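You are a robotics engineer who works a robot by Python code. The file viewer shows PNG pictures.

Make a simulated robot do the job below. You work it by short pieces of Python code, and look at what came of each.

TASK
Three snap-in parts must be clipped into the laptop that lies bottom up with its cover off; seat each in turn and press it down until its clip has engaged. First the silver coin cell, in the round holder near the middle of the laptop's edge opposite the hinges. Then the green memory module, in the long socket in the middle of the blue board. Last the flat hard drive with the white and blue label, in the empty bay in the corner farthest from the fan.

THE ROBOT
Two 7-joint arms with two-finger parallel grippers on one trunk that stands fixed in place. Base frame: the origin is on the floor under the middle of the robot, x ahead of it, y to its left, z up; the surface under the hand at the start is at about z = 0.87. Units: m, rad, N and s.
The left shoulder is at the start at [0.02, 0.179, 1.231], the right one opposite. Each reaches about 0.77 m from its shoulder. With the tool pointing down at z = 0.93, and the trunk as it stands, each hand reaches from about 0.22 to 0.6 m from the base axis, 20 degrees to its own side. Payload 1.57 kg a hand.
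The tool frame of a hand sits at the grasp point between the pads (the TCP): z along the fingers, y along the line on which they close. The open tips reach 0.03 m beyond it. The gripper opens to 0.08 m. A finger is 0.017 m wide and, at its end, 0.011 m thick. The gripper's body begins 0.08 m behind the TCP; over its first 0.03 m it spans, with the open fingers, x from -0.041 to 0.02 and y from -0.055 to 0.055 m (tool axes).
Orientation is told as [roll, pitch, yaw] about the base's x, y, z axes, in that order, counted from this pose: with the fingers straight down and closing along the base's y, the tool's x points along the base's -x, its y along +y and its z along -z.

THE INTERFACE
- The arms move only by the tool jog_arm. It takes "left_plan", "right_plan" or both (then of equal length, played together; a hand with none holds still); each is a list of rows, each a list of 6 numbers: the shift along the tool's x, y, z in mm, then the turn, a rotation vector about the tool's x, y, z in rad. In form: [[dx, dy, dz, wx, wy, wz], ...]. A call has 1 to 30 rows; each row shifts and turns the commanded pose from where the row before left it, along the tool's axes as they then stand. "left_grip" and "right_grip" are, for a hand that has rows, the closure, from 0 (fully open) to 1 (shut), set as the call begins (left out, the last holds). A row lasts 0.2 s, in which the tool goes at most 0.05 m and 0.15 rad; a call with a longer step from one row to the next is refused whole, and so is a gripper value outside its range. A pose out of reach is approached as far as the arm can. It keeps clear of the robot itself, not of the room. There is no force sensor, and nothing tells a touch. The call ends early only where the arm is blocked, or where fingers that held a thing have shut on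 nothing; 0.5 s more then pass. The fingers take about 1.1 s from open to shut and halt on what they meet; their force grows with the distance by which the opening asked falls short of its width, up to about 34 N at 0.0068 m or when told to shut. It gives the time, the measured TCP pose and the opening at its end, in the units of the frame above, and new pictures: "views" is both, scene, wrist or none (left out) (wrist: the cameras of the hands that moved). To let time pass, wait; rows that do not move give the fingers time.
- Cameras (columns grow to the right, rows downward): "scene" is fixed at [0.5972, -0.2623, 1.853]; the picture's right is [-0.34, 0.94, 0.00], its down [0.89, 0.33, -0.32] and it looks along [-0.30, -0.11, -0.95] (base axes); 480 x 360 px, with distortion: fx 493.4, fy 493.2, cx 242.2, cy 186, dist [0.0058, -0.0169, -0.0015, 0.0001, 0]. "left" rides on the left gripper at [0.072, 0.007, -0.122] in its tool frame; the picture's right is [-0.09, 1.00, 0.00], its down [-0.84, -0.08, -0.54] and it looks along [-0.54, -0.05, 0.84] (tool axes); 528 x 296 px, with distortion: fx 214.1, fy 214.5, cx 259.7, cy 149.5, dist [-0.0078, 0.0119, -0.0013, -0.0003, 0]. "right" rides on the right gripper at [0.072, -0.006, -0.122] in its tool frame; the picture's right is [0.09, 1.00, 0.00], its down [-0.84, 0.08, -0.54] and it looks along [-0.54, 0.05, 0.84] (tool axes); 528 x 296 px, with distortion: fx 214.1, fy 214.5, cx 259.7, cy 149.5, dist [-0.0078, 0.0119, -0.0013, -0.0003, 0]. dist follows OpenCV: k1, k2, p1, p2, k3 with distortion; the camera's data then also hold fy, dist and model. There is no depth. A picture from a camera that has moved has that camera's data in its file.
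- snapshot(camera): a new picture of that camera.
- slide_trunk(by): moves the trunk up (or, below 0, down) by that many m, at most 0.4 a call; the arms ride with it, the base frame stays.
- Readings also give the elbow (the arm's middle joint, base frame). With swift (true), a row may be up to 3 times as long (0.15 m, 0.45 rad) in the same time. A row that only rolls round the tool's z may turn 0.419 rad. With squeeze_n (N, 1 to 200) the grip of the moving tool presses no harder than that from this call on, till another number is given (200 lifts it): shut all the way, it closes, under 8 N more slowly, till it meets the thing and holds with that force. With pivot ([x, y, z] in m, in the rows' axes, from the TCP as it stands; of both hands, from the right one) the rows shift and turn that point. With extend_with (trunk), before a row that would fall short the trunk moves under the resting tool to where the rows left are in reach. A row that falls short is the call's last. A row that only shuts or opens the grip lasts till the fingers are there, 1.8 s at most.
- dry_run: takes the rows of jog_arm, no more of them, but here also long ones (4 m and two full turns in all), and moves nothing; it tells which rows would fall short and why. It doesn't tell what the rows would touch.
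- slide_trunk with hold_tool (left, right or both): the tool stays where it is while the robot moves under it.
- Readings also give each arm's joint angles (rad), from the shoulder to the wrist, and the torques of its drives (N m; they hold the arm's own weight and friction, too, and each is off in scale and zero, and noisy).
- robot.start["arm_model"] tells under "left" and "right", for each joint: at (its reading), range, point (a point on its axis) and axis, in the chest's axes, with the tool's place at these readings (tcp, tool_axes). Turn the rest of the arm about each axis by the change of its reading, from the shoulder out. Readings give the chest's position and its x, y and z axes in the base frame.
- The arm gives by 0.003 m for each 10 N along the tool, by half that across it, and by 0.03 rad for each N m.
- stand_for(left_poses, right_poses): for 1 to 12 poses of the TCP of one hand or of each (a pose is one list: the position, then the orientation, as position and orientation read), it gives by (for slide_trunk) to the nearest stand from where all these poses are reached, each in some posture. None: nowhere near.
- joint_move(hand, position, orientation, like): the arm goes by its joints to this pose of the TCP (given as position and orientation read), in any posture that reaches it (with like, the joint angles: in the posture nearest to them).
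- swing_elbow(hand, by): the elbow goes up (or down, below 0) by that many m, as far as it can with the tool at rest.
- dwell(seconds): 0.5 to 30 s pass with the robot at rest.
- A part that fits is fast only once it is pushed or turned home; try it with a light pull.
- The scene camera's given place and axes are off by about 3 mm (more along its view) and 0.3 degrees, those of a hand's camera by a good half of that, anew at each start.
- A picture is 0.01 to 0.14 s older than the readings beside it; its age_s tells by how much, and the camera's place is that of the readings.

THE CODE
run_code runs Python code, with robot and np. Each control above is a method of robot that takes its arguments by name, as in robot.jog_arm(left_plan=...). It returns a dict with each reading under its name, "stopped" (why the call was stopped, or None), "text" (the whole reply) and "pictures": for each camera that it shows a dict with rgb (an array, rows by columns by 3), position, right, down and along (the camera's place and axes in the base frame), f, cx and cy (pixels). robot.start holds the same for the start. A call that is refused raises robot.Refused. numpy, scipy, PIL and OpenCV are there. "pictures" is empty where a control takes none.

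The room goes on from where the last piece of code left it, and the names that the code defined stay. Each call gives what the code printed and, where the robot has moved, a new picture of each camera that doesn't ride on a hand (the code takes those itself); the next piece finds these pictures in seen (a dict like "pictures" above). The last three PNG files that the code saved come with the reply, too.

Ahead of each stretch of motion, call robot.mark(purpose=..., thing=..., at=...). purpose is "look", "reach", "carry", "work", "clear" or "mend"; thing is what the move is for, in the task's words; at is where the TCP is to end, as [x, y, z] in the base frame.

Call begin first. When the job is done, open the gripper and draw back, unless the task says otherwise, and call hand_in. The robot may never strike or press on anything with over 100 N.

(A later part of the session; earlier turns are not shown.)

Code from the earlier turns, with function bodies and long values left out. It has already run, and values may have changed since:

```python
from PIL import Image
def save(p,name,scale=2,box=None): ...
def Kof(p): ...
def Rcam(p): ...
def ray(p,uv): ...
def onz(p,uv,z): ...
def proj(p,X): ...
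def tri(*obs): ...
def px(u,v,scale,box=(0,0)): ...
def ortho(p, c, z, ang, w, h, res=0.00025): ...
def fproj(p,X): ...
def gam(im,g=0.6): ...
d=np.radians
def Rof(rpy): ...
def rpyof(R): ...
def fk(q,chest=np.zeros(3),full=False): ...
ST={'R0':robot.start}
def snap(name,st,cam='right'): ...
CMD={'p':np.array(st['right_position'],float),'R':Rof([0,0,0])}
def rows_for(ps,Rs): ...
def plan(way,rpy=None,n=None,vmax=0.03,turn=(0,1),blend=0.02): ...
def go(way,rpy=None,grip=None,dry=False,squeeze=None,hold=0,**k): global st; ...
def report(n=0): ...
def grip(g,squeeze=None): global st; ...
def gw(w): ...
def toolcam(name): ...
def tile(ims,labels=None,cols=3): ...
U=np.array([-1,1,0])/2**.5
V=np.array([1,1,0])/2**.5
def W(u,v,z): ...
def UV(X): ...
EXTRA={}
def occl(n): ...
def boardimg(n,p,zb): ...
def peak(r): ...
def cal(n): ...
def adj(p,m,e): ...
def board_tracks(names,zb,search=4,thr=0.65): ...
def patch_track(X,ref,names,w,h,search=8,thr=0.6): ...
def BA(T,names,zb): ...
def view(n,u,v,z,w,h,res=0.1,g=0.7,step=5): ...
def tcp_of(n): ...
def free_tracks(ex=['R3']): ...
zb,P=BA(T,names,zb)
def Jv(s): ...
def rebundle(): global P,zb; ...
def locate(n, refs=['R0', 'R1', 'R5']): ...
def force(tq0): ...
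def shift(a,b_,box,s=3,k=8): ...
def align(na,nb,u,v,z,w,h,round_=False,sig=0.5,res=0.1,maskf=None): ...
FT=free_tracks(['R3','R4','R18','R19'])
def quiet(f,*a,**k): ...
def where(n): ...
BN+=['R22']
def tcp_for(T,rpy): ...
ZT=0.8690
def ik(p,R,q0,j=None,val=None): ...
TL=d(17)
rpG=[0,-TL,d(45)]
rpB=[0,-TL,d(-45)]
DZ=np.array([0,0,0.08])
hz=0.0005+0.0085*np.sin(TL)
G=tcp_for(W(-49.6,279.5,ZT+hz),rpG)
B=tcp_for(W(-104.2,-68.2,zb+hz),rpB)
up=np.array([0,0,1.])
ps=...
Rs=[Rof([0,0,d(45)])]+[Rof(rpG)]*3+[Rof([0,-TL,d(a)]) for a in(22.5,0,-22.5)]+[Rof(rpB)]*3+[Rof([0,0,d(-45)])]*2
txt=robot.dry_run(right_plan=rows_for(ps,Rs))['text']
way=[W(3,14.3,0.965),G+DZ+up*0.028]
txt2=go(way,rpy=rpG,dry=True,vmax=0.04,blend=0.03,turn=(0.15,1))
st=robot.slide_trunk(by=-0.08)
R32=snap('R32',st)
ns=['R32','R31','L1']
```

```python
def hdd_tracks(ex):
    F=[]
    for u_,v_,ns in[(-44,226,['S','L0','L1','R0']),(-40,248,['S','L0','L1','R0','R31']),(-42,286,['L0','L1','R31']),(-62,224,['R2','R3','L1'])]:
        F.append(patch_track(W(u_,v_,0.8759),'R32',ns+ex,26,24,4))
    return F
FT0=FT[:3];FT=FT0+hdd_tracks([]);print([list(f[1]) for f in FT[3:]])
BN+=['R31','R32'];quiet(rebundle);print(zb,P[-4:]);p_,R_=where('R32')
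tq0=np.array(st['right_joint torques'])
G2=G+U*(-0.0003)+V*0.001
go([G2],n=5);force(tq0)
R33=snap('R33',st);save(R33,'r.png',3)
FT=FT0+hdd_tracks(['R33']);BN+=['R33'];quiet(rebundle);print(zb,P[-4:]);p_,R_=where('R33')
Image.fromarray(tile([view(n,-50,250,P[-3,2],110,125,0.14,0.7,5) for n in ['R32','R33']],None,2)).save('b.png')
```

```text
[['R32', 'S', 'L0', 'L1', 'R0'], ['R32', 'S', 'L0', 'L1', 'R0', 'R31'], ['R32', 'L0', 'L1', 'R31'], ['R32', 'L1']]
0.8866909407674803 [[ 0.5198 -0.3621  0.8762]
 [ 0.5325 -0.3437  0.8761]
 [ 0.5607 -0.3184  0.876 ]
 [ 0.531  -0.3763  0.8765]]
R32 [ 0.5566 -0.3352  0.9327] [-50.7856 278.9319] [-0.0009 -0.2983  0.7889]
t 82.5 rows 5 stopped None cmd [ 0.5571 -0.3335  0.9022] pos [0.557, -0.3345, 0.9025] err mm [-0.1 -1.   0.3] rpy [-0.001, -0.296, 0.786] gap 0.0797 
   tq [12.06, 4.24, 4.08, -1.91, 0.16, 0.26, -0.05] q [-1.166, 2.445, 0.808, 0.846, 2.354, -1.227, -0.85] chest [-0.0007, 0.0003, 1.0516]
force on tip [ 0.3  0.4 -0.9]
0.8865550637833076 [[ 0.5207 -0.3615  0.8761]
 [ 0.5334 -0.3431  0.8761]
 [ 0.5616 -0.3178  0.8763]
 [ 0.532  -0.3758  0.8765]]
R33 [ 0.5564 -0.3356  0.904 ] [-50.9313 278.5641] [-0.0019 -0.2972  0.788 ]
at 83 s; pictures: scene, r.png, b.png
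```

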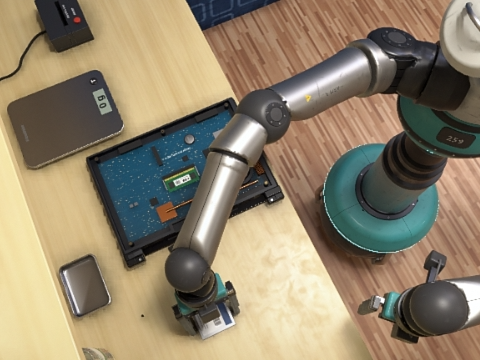

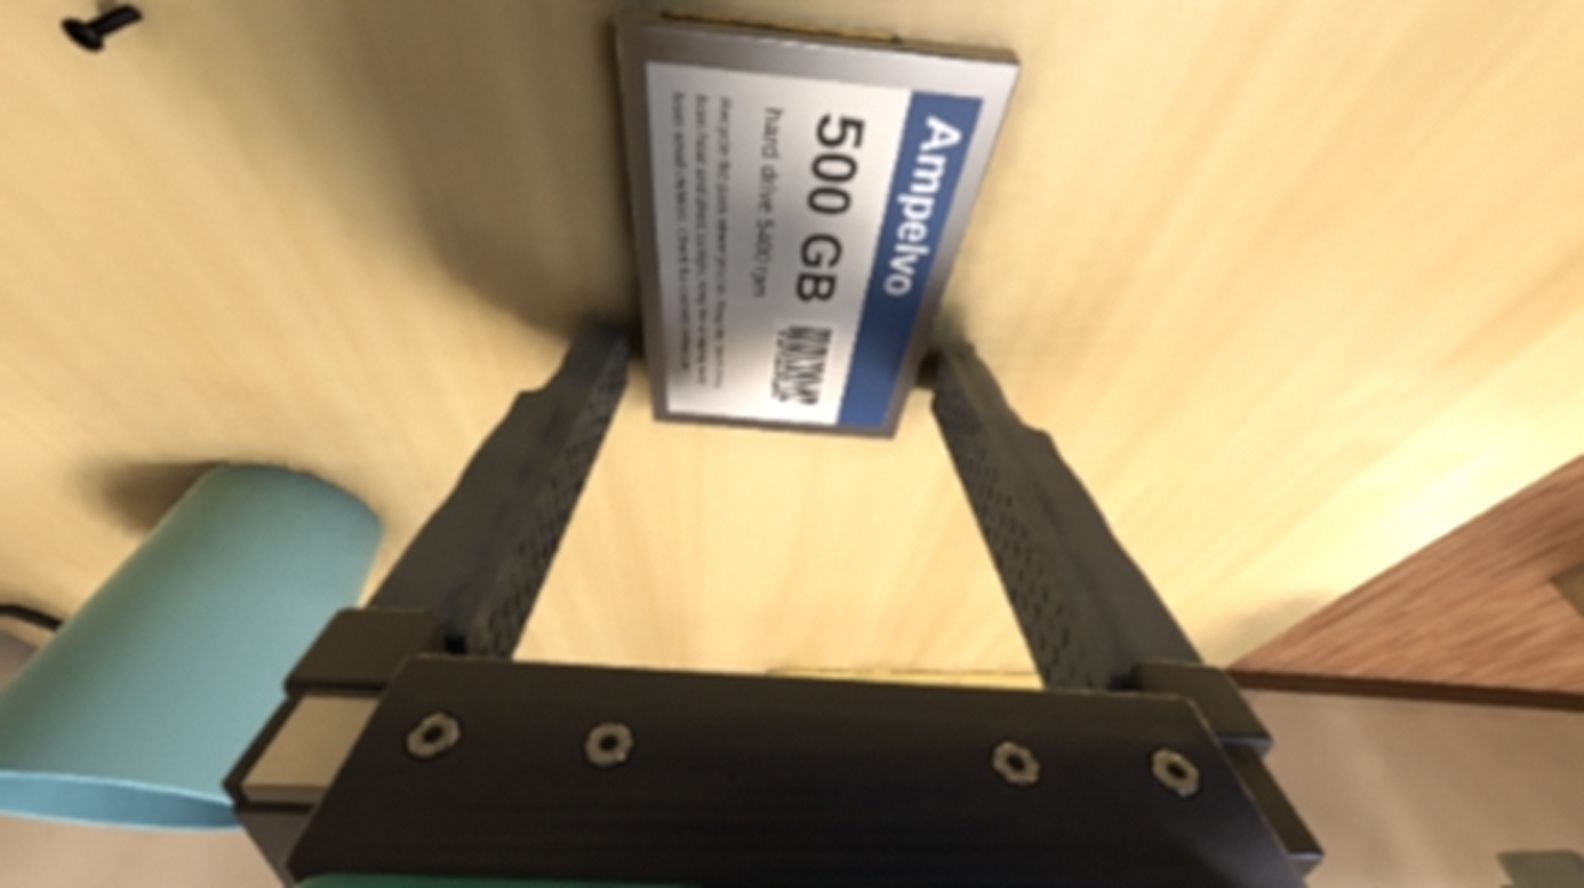

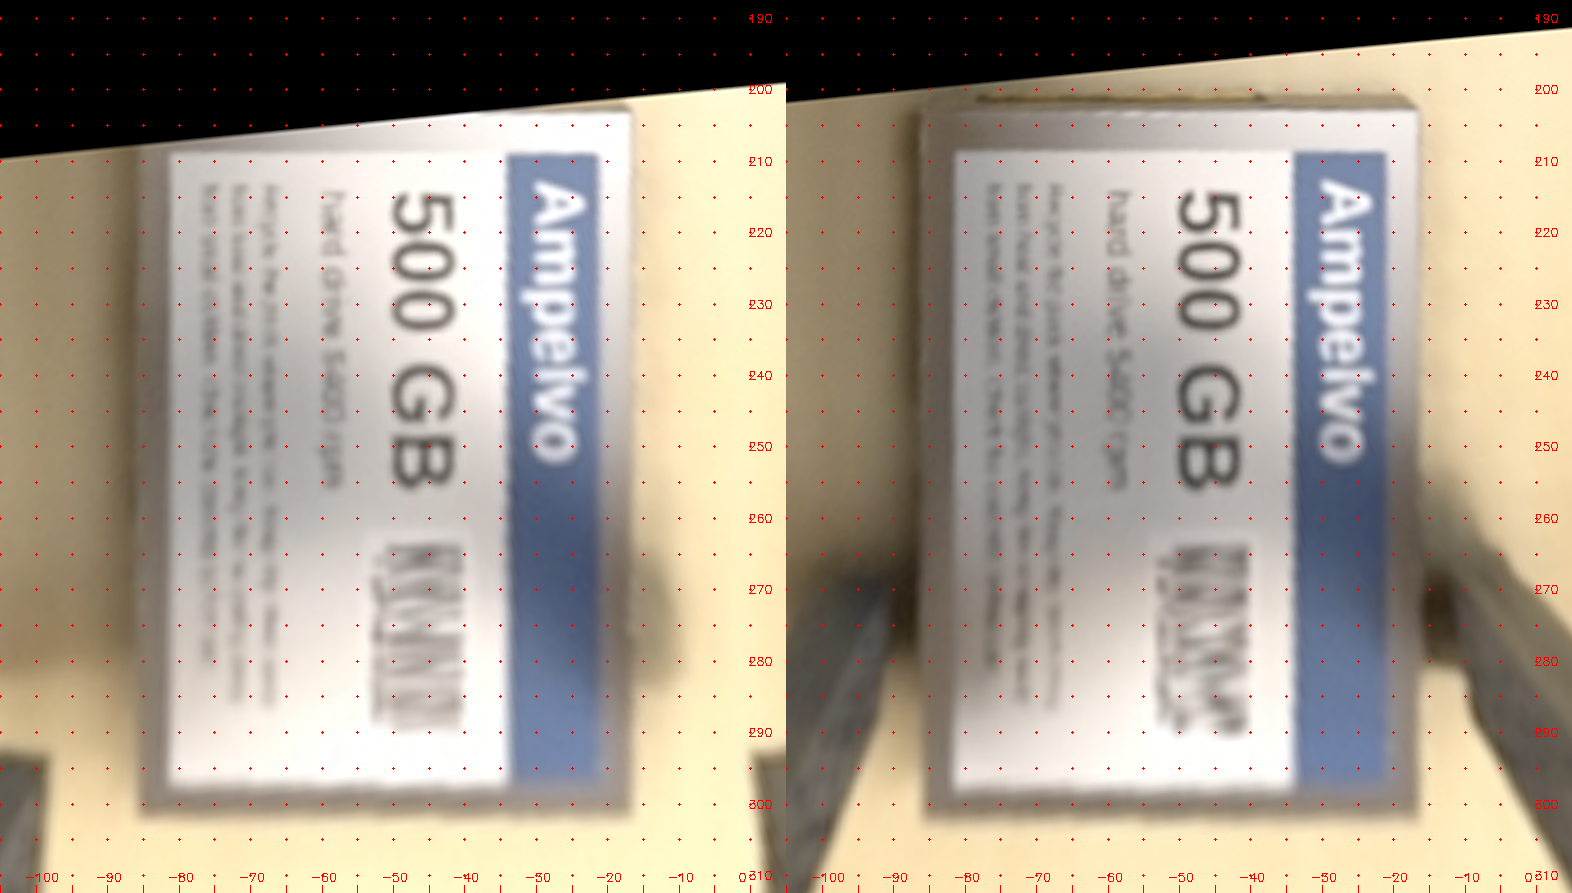

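```python
G3=G2-up*0.0018
go([G3],n=2);force(tq0)
grip(1,squeeze=30)
R34=snap('R34',st);print(R34['position'],R33['position'])
FT=FT0+hdd_tracks(['R33','R34']);BN+=['R34'];quiet(rebundle);pG,RGr=where('R34');zH=P[-3,2];print(zb,zH)
if st['right_finger_gap']>0.064:
    robot.mark(purpose='carry',thing='flat hard drive',at=list(B))
    go([G3+up*0.025],n=4)
    R35=snap('R35',st);save(R35,'r.png',3)
    print(shift(R34,R35,(262,32,325,70)),shift(R34,R35,(245,95,300,138)))
```

```text
t 83.2 rows 2 stopped None cmd [ 0.5571 -0.3335  0.9004] pos [0.5569, -0.3346, 0.902] err mm [-0.2 -1.1  1.6] rpy [0.0, -0.299, 0.785] gap 0.0795 
   tq [11.37, 4.39, 4.01, -2.15, 0.28, 0.02, -0.08] q [-1.169, 2.445, 0.808, 0.848, 2.354, -1.223, -0.852] chest [-0.0007, 0.0003, 1.0516]
force on tip [ 1.   0.1 -0.6]
t 83.9 rows 1 stopped None cmd [ 0.5571 -0.3335  0.9004] pos [0.5568, -0.3345, 0.9021] err mm [-0.3 -1.   1.7] rpy [0.0, -0.299, 0.785] gap 0.0693 
   tq [12.42, 4.09, 4.13, -2.19, 0.24, 0.08, -0.04] q [-1.169, 2.443, 0.808, 0.85, 2.354, -1.222, -0.85] chest [-0.0006, 0.0003, 1.0516]
[ 0.487  -0.412   0.9964] [ 0.4865 -0.4133  0.999 ]
R34 [ 0.5569 -0.3353  0.9017] [-51.0574 279.112 ] [-0.0008 -0.2979  0.7865]
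0.8865709384578897 0.8762216230210006
t 85.2 rows 4 stopped None cmd [ 0.5571 -0.3335  0.9254] pos [0.5574, -0.3343, 0.9244] err mm [ 0.3 -0.8 -1. ] rpy [0.0, -0.299, 0.785] gap 0.0692 
   tq [12.08, 5.7, 4.1, -2.15, 0.29, 0.13, 0.01] q [-1.136, 2.459, 0.817, 0.81, 2.358, -1.285, -0.853] chest [-0.0005, 0.0002, 1.0516]
(0.999, -0.01, -0.0) (1.0, -0.01, 0.01)
at 85 s; pictures: scene, r.png
```

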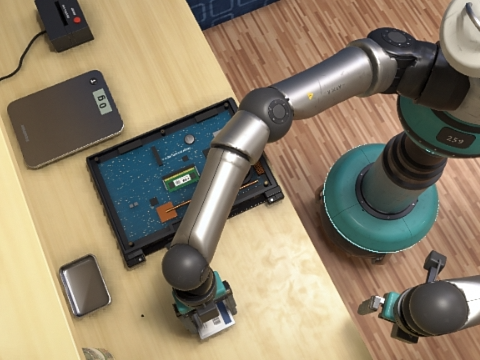

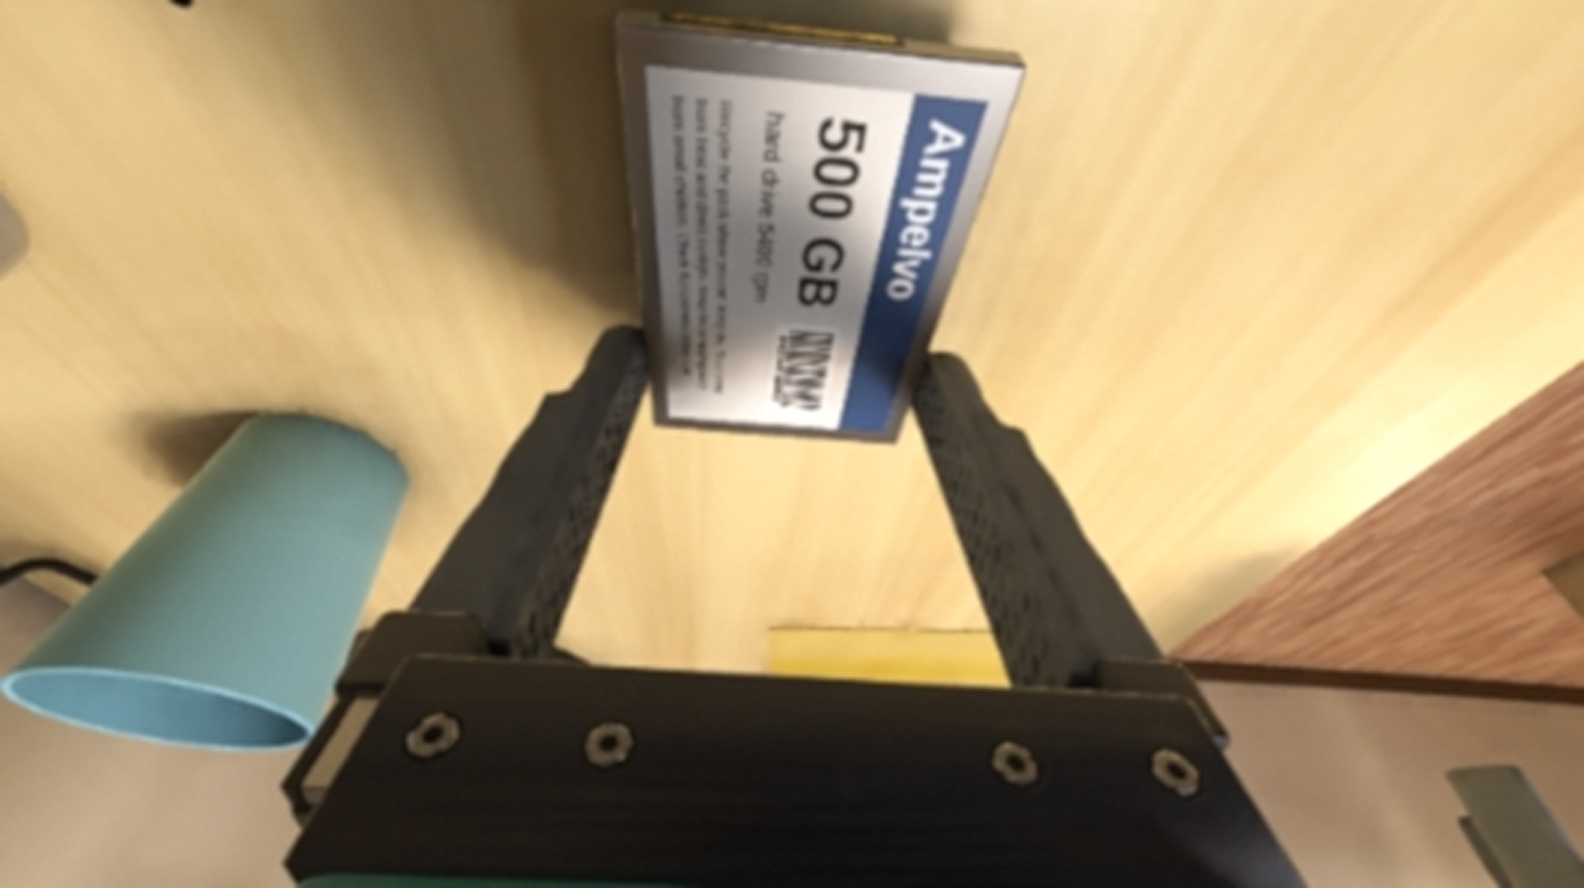

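```python
B=tcp_for(W(-104.5,-69.2,0),rpB);B[2]=0.9191
robot.mark(purpose='carry',thing='flat hard drive',at=list(B))
way=[[G3[0],G3[1],0.972],[B[0],B[1],0.972],[B[0],B[1],0.932]]
txt=go(way,rpy=rpB,dry=True,n=22,turn=(0,0.85),blend=0.03);print(txt)
if 'every' in txt:
    go(way,rpy=rpB,n=22,turn=(0,0.85),blend=0.03)
    R36=snap('R36',st);save(R36,'r.png',3)
    print(shift(R34,R36,(262,32,325,70)),shift(R34,R36,(245,95,300,138)))
    HDM=[[(200,0),(347,12),(347,25),(301,151),(214,146)]]
    EXTRA['R36']=HDM;REF=['R0','R1','R9','R17','R22'];p_,R_=locate('R36',REF);where('R36')
    Image.fromarray(tile([view('R36',-75,-70,zH+p_[2]-pG[2],140,125,0.15,0.7,5),view('R36',-75,-70,zb+0.006,140,125,0.15,0.7,5)],None,2)).save('b.png')
    Image.fromarray(tile([view(n,-30,-75,zb+0.006,40,70,0.1,0.5,5) for n in ['R1','R9','S','R22']],None,4)).save('a.png')
```

```text
every row is in reach
t 90.0 rows 22 stopped None cmd [ 0.3484 -0.6063  0.932 ] pos [0.3474, -0.6069, 0.9343] err mm [-1.  -0.6  2.3] rpy [0.004, -0.295, -0.786] gap 0.0692 
   tq [5.96, 18.66, 5.22, -1.59, -0.18, 0.15, -0.05] q [-0.105, 1.92, -0.093, 1.26, 1.829, -1.229, 0.49] chest [-0.0006, 0.0002, 1.0513]
(0.929, 0.05, -0.12) (0, -3.0, -3.0)
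R36 14 rms 0.06 tcp [ 0.348  -0.6069  0.9337] uv [-104.24  -69.81] rpy [ 0.0039 -0.2973 -0.7845]
R36 [ 0.348  -0.6069  0.9337] [-104.7094  -69.8024] [ 0.0039 -0.2973 -0.7845]
at 90 s; pictures: scene, r.png, b.png, a.png
```

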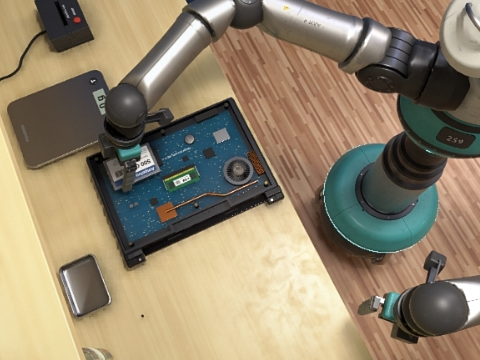

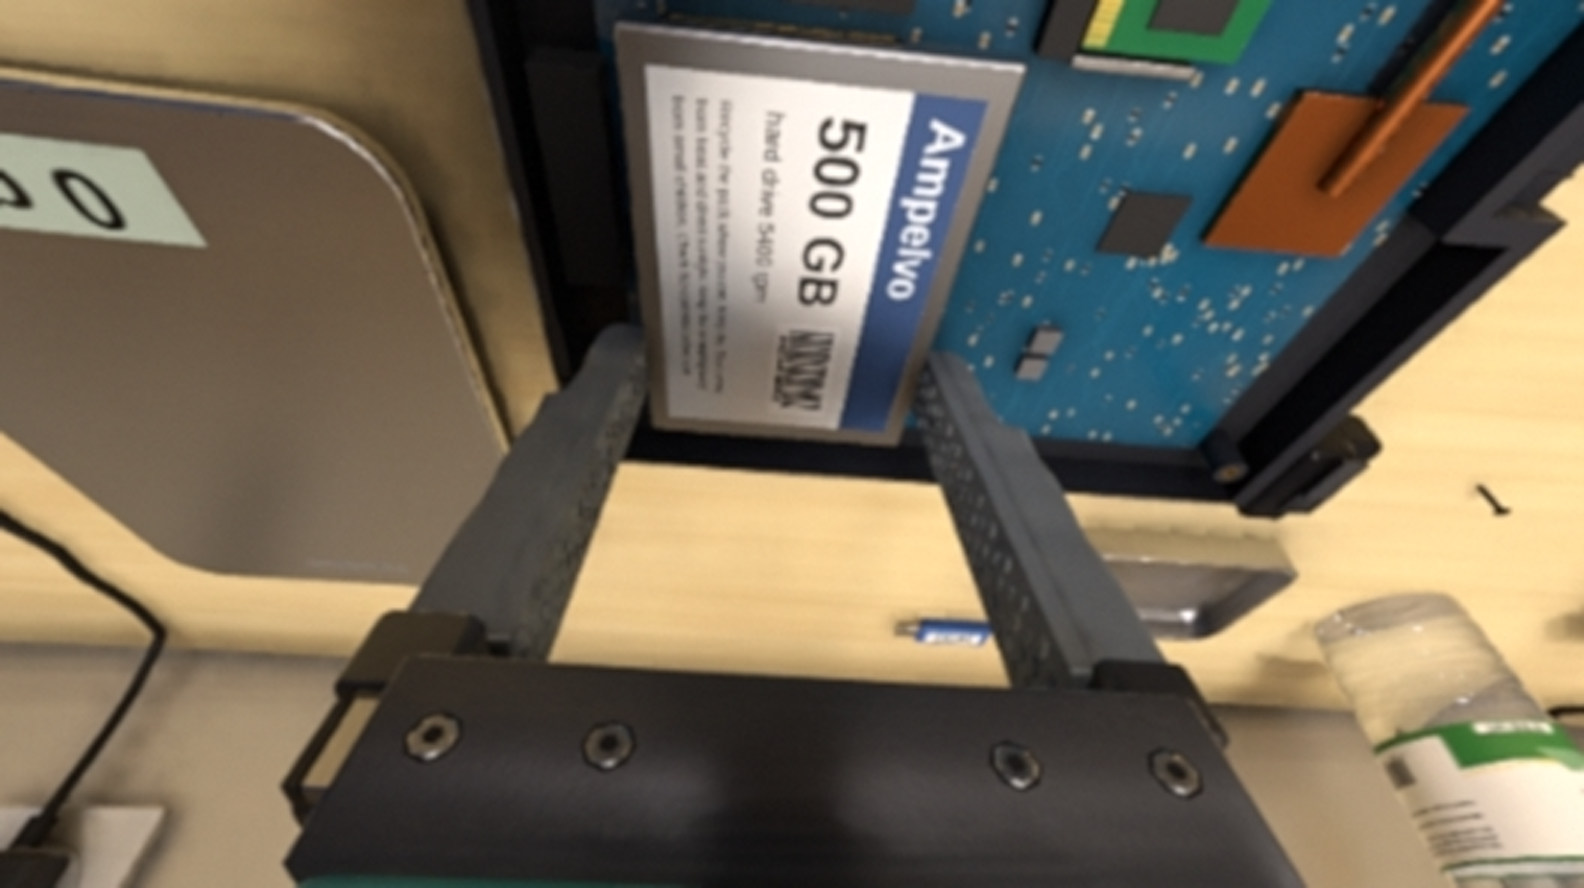

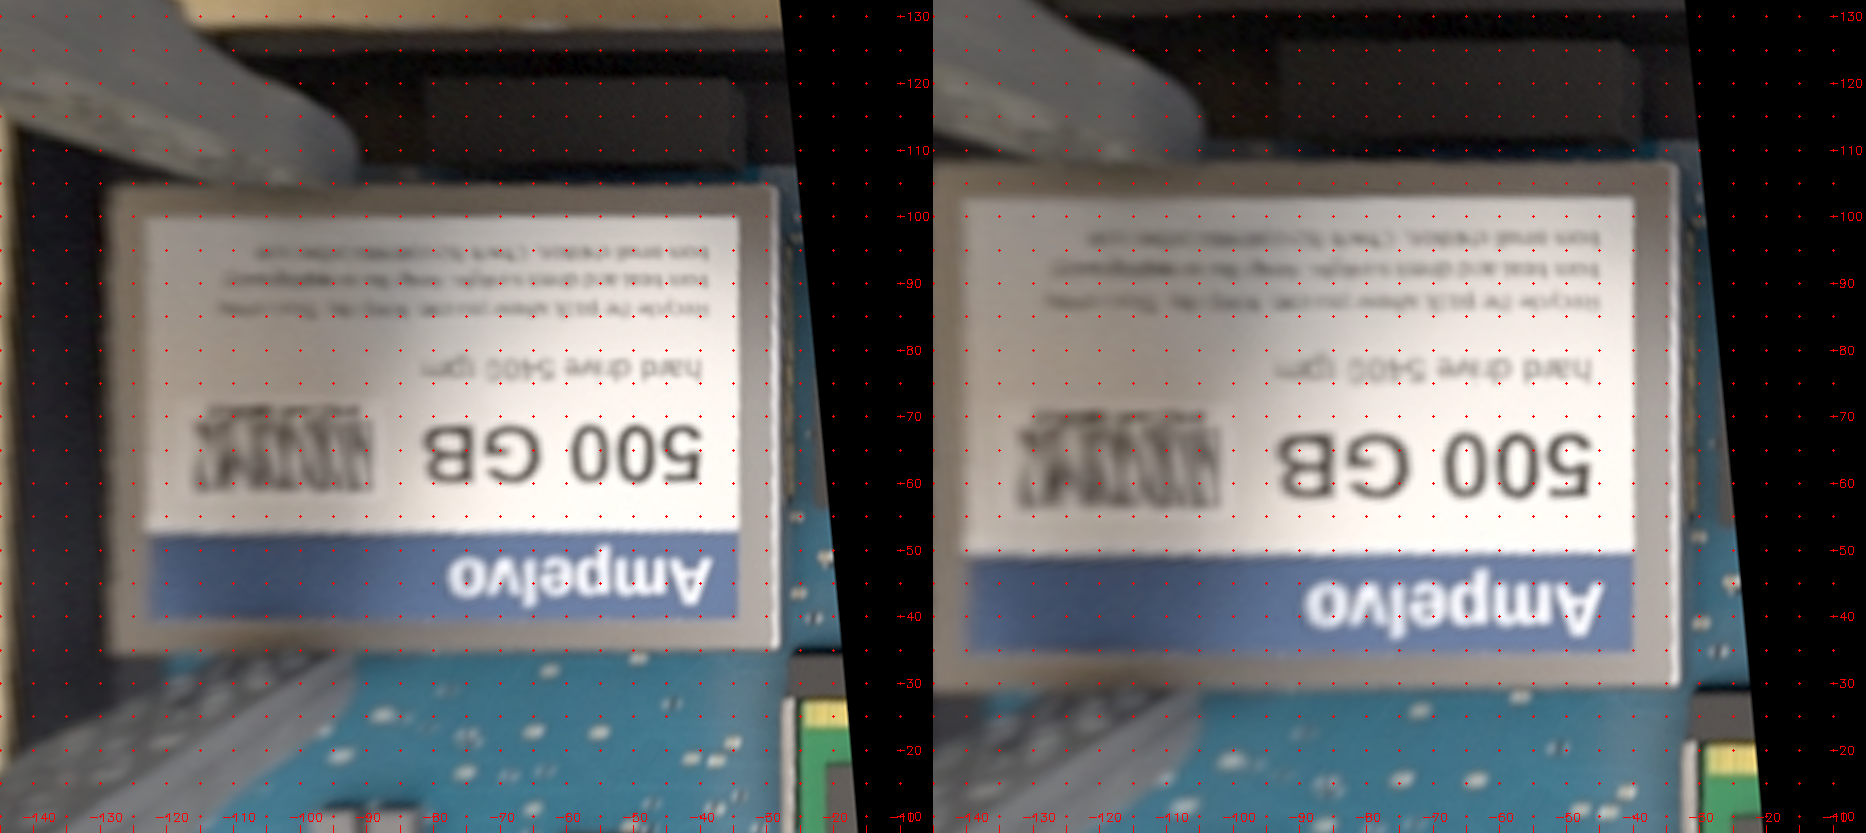

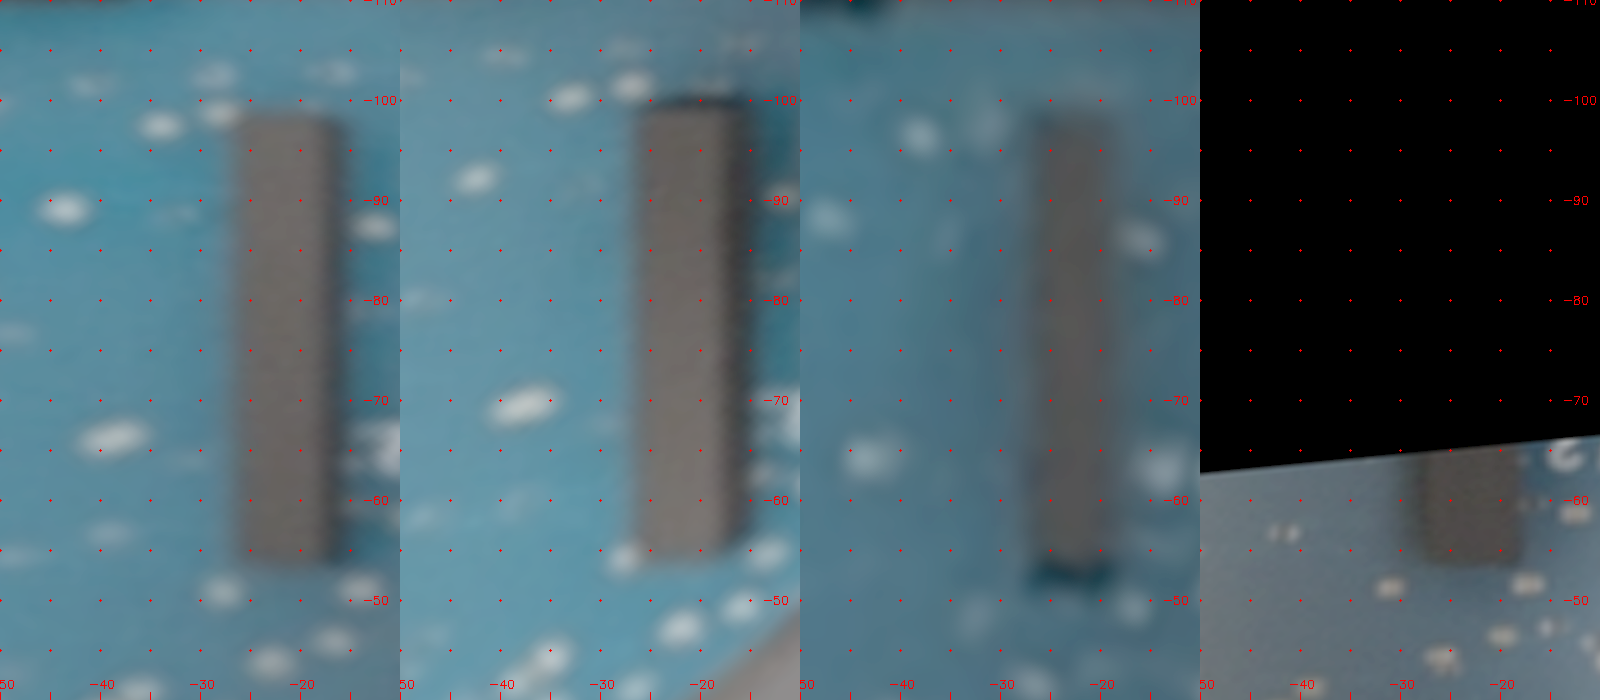

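```python
tq0=np.array(st['right_joint torques'])
B2=B+U*0.0002+V*0.0006;rpB2=[-0.002,-TL,d(-45)-0.004]
go([[B2[0],B2[1],0.927],[B2[0],B2[1],0.9178]],rpy=rpB2,n=6,turn=(0,0.5),blend=0.001);force(tq0)
R37=snap('R37',st);save(R37,'r.png',3);EXTRA['R37']=HDM;p_,R_=locate('R37',REF)
print(shift(R36,R37,(262,32,325,70)),shift(R36,R37,(245,95,300,138)))
Image.fromarray(view('R37',-75,-70,zb+0.007,140,125,0.12,0.6,5)).save('b.png')
```

```text
t 91.3 rows 6 stopped None cmd [ 0.3487 -0.6057  0.9178] pos [0.3493, -0.6056, 0.9194] err mm [0.6 0.1 1.6] rpy [0.003, -0.296, -0.793] gap 0.0692 
   tq [4.93, 18.82, 5.43, -1.23, 0.46, -0.01, -0.01] q [-0.112, 1.902, -0.105, 1.281, 1.806, -1.201, 0.517] chest [-0.0007, 0.0003, 1.0513]
force on tip [ 0.1 -2.4  0.2]
R37 13 rms 0.07 tcp [ 0.3483 -0.6063  0.9201] uv [-104.01  -69.22] rpy [ 0.003  -0.2984 -0.7925]
(1.0, -0.01, -0.0) (0.998, 0.01, -0.01)
at 91 s; pictures: scene, r.png, b.png
```

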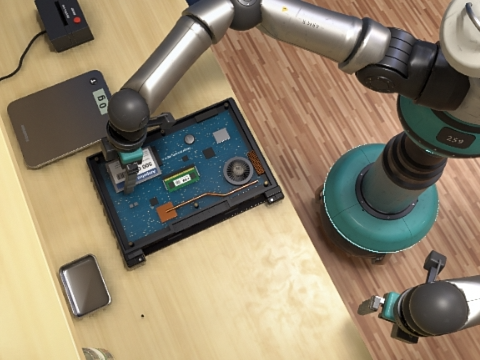

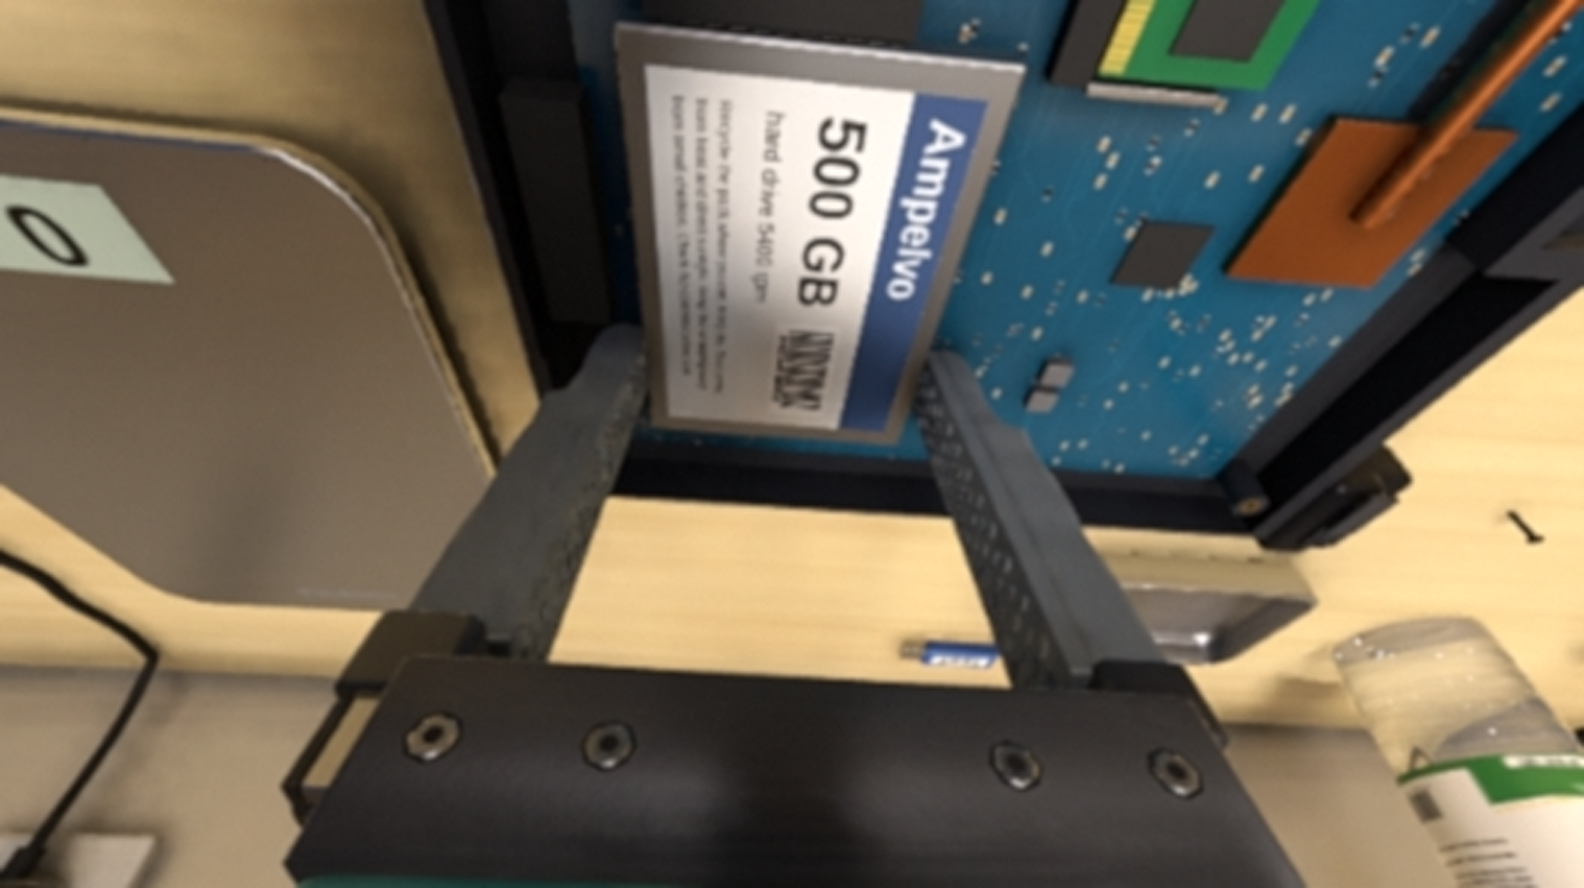

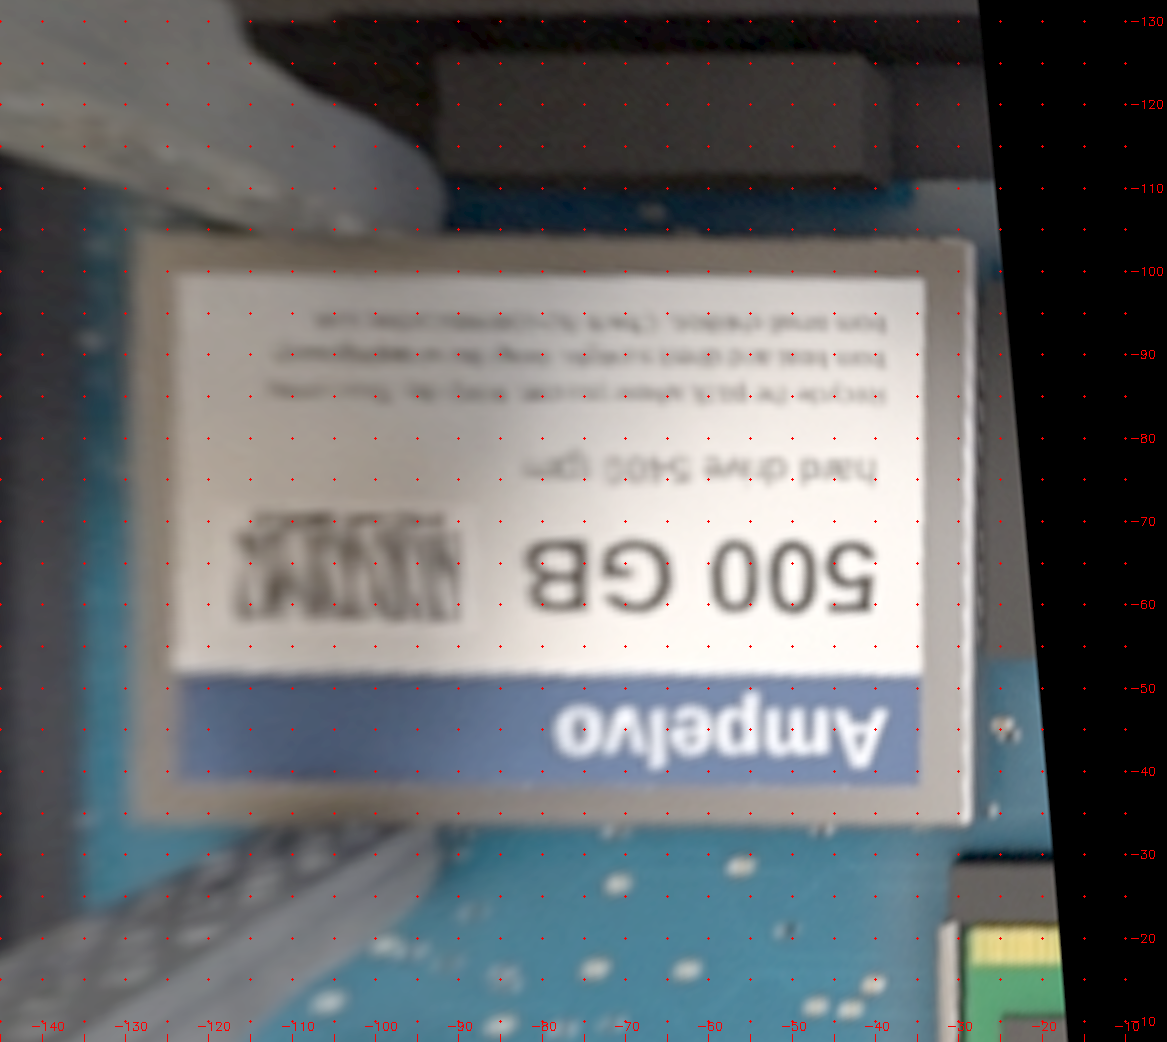

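```python
go([[B2[0],B2[1],0.9162]],n=2);force(tq0)
R38=snap('R38',st);EXTRA['R38']=HDM;p_,R_=locate('R38',REF);print(shift(R37,R38,(262,32,325,70)),shift(R37,R38,(245,95,300,138)))
robot.mark(purpose='clear',thing='flat hard drive',at=list(W(-78,-69,0.938)))
grip(gw(0.076))
rpP=[0,0,d(-45)]
way=[[B2[0],B2[1],0.942],W(-78,-69,0.940)]
print(go(way,rpy=rpP,n=8,turn=(0.35,1),blend=0.008,dry=True))
go(way,rpy=rpP,n=8,turn=(0.35,1),blend=0.008)
R39=snap('R39',st);save(R39,'r.png',3)
def hmask(n): EXTRA[n]=[fproj(cal(n),np.array([W(u_,v_,z_) for u_ in(-132,-25) for v_ in(-108,-30) for z_ in(zb,zb+0.008)]))]
hmask('R39');locate('R39',REF);align('R38','R39',-70,-66,zb+0.007,80,50,sig=0.8)
Image.fromarray(tile([view(n,-70,-70,zb+0.007,140,110,0.15,0.6,5) for n in ['R38','R39']],None,2)).save('b.png')
```

```text
t 91.8 rows 2 stopped None cmd [ 0.3487 -0.6057  0.9162] pos [0.3495, -0.6058, 0.919] err mm [ 0.8 -0.1  2.8] rpy [0.003, -0.296, -0.793] gap 0.0692 
   tq [4.37, 16.96, 4.67, -0.83, 0.35, 0.02, 0.14] q [-0.115, 1.901, -0.103, 1.278, 1.806, -1.201, 0.515] chest [-0.0007, 0.0004, 1.0514]
force on tip [-0.9 -1.5  3.7]
R38 13 rms 0.08 tcp [ 0.3486 -0.6063  0.9199] uv [-104.21  -69.12] rpy [ 0.003  -0.2983 -0.7924]
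(1.0, 0.01, 0.0) (0.999, -0.0, 0.01)
t 92.4 rows 1 stopped None cmd [ 0.3487 -0.6057  0.9162] pos [0.3482, -0.6064, 0.9184] err mm [-0.5 -0.7  2.2] rpy [0.0, -0.299, -0.791] gap 0.076 
   tq [5.13, 16.8, 4.42, -1.23, 0.1, 0.06, -0.08] q [-0.108, 1.901, -0.11, 1.285, 1.803, -1.197, 0.52] chest [-0.0007, 0.0003, 1.0513]
every row is in reach
t 94.6 rows 8 stopped None cmd [ 0.3364 -0.5939  0.94  ] pos [0.3376, -0.5942, 0.9411] err mm [ 1.2 -0.3  1.1] rpy [-0.001, -0.003, -0.782] gap 0.0762 
   tq [7.03, 15.7, 3.64, -1.89, -0.08, 0.03, 0.0] q [-0.569, 2.039, 0.19, 0.876, 2.142, -1.515, 0.251] chest [-0.0006, 0.0003, 1.0513]
R39 11 rms 0.08 tcp [ 0.3366 -0.5942  0.9423] uv [-78.38 -68.97] rpy [ 0.0013 -0.0023 -0.7824]
R38 R39 cc 0.956 du,dv [-0.16 -0.73] deg 0.01
at 95 s; pictures: scene, r.png, b.png
```

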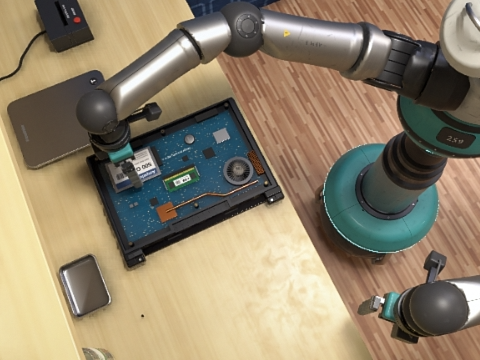

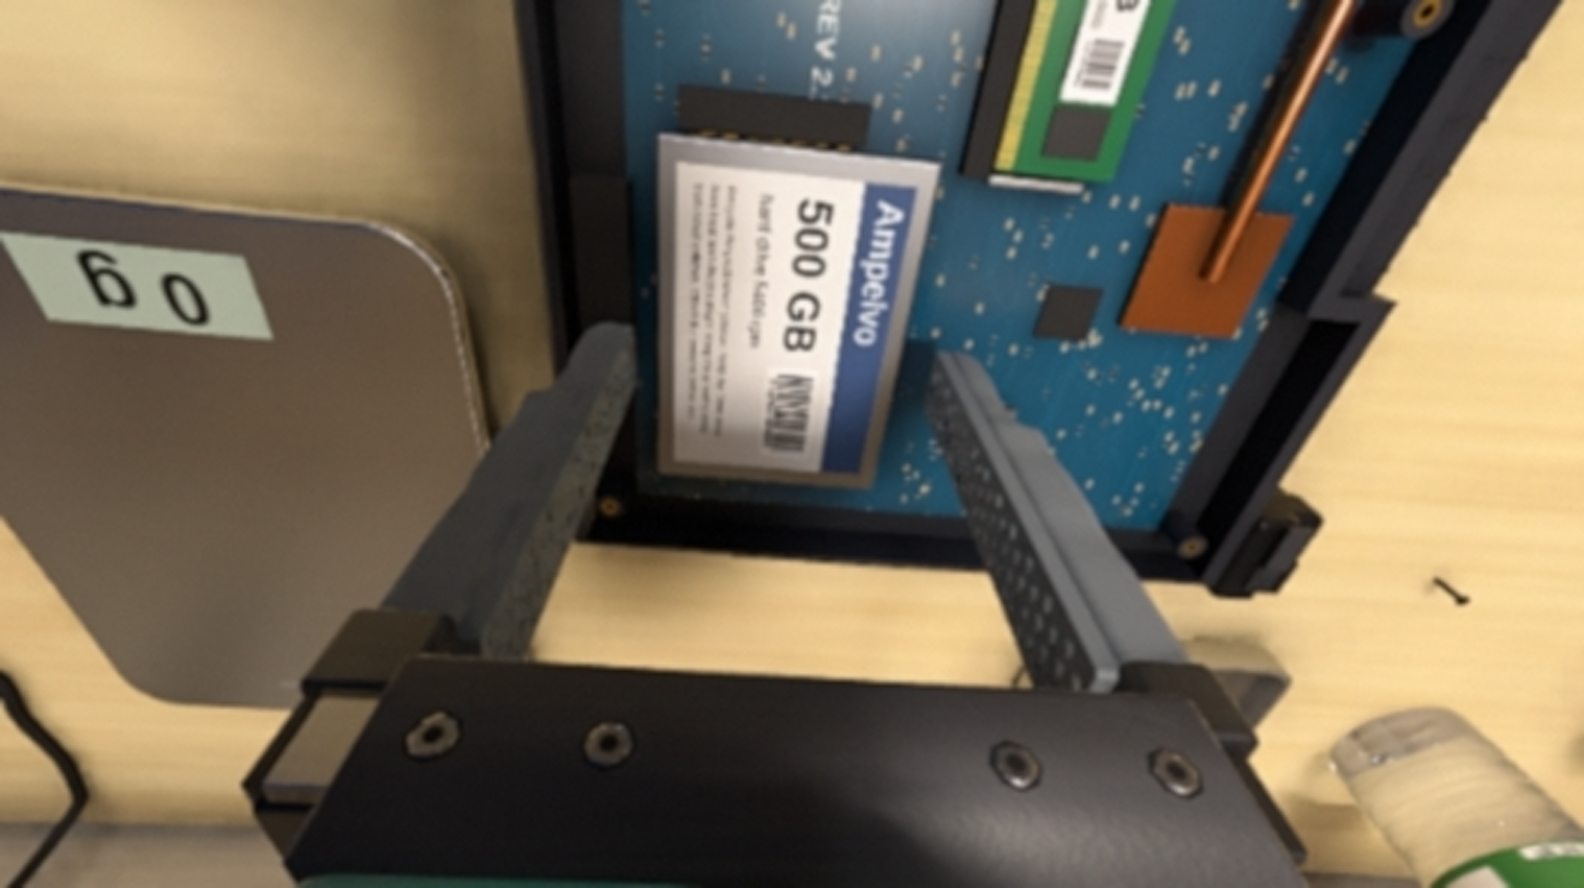

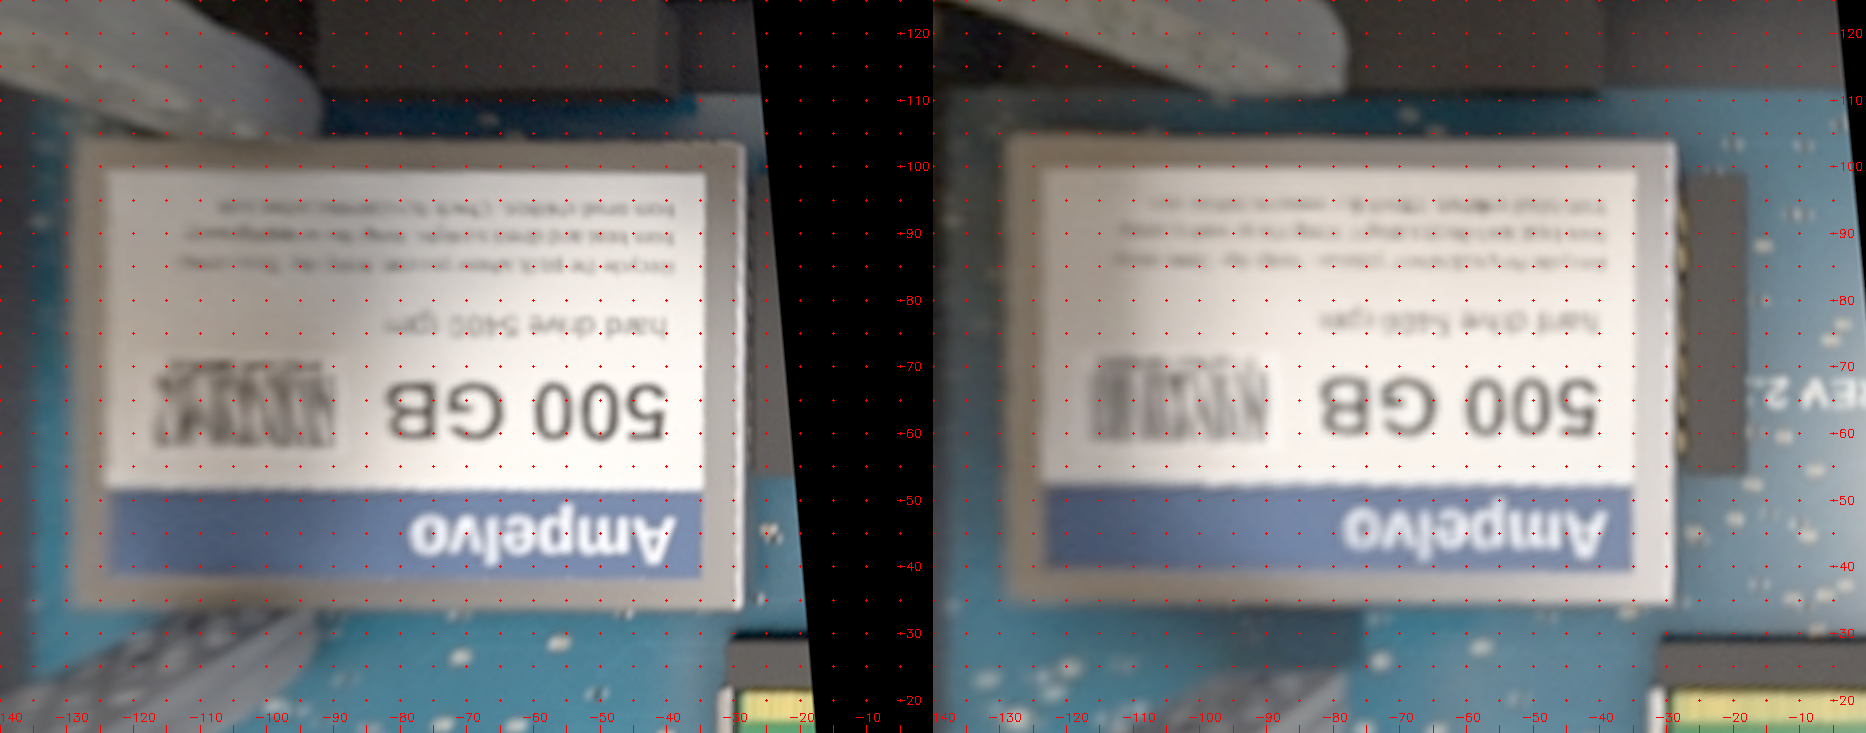

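```python
robot.mark(purpose='work',thing='flat hard drive',at=list(W(-78,-69,0.926)))
A=W(-78,-69,0.9237)
go([W(-78,-69,0.928)],n=4,grip=gw(0.030),squeeze=14)
R40=snap('R40',st);hmask('R40');locate('R40',REF)
tq0=(np.array(st['right_joint torques'])+np.array(ST['R39']['right_joint torques']))/2
go([A,A+np.array([-0.0025,0.0005,-0.016])],n=8,hold=3,blend=0.001);force(tq0)
R41=snap('R41',st);hmask('R41');locate('R41',REF);align('R39','R40',-48,-66,zb+0.007,40,56,sig=0.8);align('R40','R41',-48,-66,zb+0.007,40,56,sig=0.8)
Image.fromarray(tile([view(n,-70,-70,zb+0.007,140,110,0.15,0.6,5) for n in ['R40','R41']],None,2)).save('b.png')
```

```text
t 95.8 rows 4 stopped None cmd [ 0.3364 -0.5939  0.928 ] pos [0.3365, -0.5937, 0.9297] err mm [0.1 0.2 1.7] rpy [0.001, -0.003, -0.782] gap 0.0523 
   tq [7.05, 16.44, 3.9, -1.9, -0.04, -0.09, -0.03] q [-0.572, 2.019, 0.187, 0.902, 2.131, -1.489, 0.262] chest [-0.0006, 0.0003, 1.0513]
R40 13 rms 0.07 tcp [ 0.3358 -0.5946  0.9303] uv [-78.08 -69.77] rpy [ 0.0028 -0.002  -0.7816]
t 99.1 rows 11 stopped None cmd [ 0.3339 -0.5934  0.9077] pos [0.3372, -0.5936, 0.9246] err mm [ 3.3 -0.2 16.9] rpy [0.0, -0.015, -0.782] gap 0.0292 
   tq [-0.86, 3.79, -0.11, 1.89, 1.29, -0.2, -0.04] q [-0.572, 2.009, 0.187, 0.92, 2.117, -1.463, 0.274] chest [-0.0015, 0.001, 1.0522]
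force on tip [-2.1 -3.9 28.8]
R41 15 rms 0.07 tcp [ 0.3366 -0.5938  0.925 ] uv [-78.54 -68.7 ] rpy [ 0.0013 -0.0168 -0.782 ]
R39 R40 cc 0.989 du,dv [-0.08  0.03] deg -0.06
R40 R41 cc 0.990 du,dv [0.09 0.07] deg 0.11
at 99 s; pictures: scene, b.png
```

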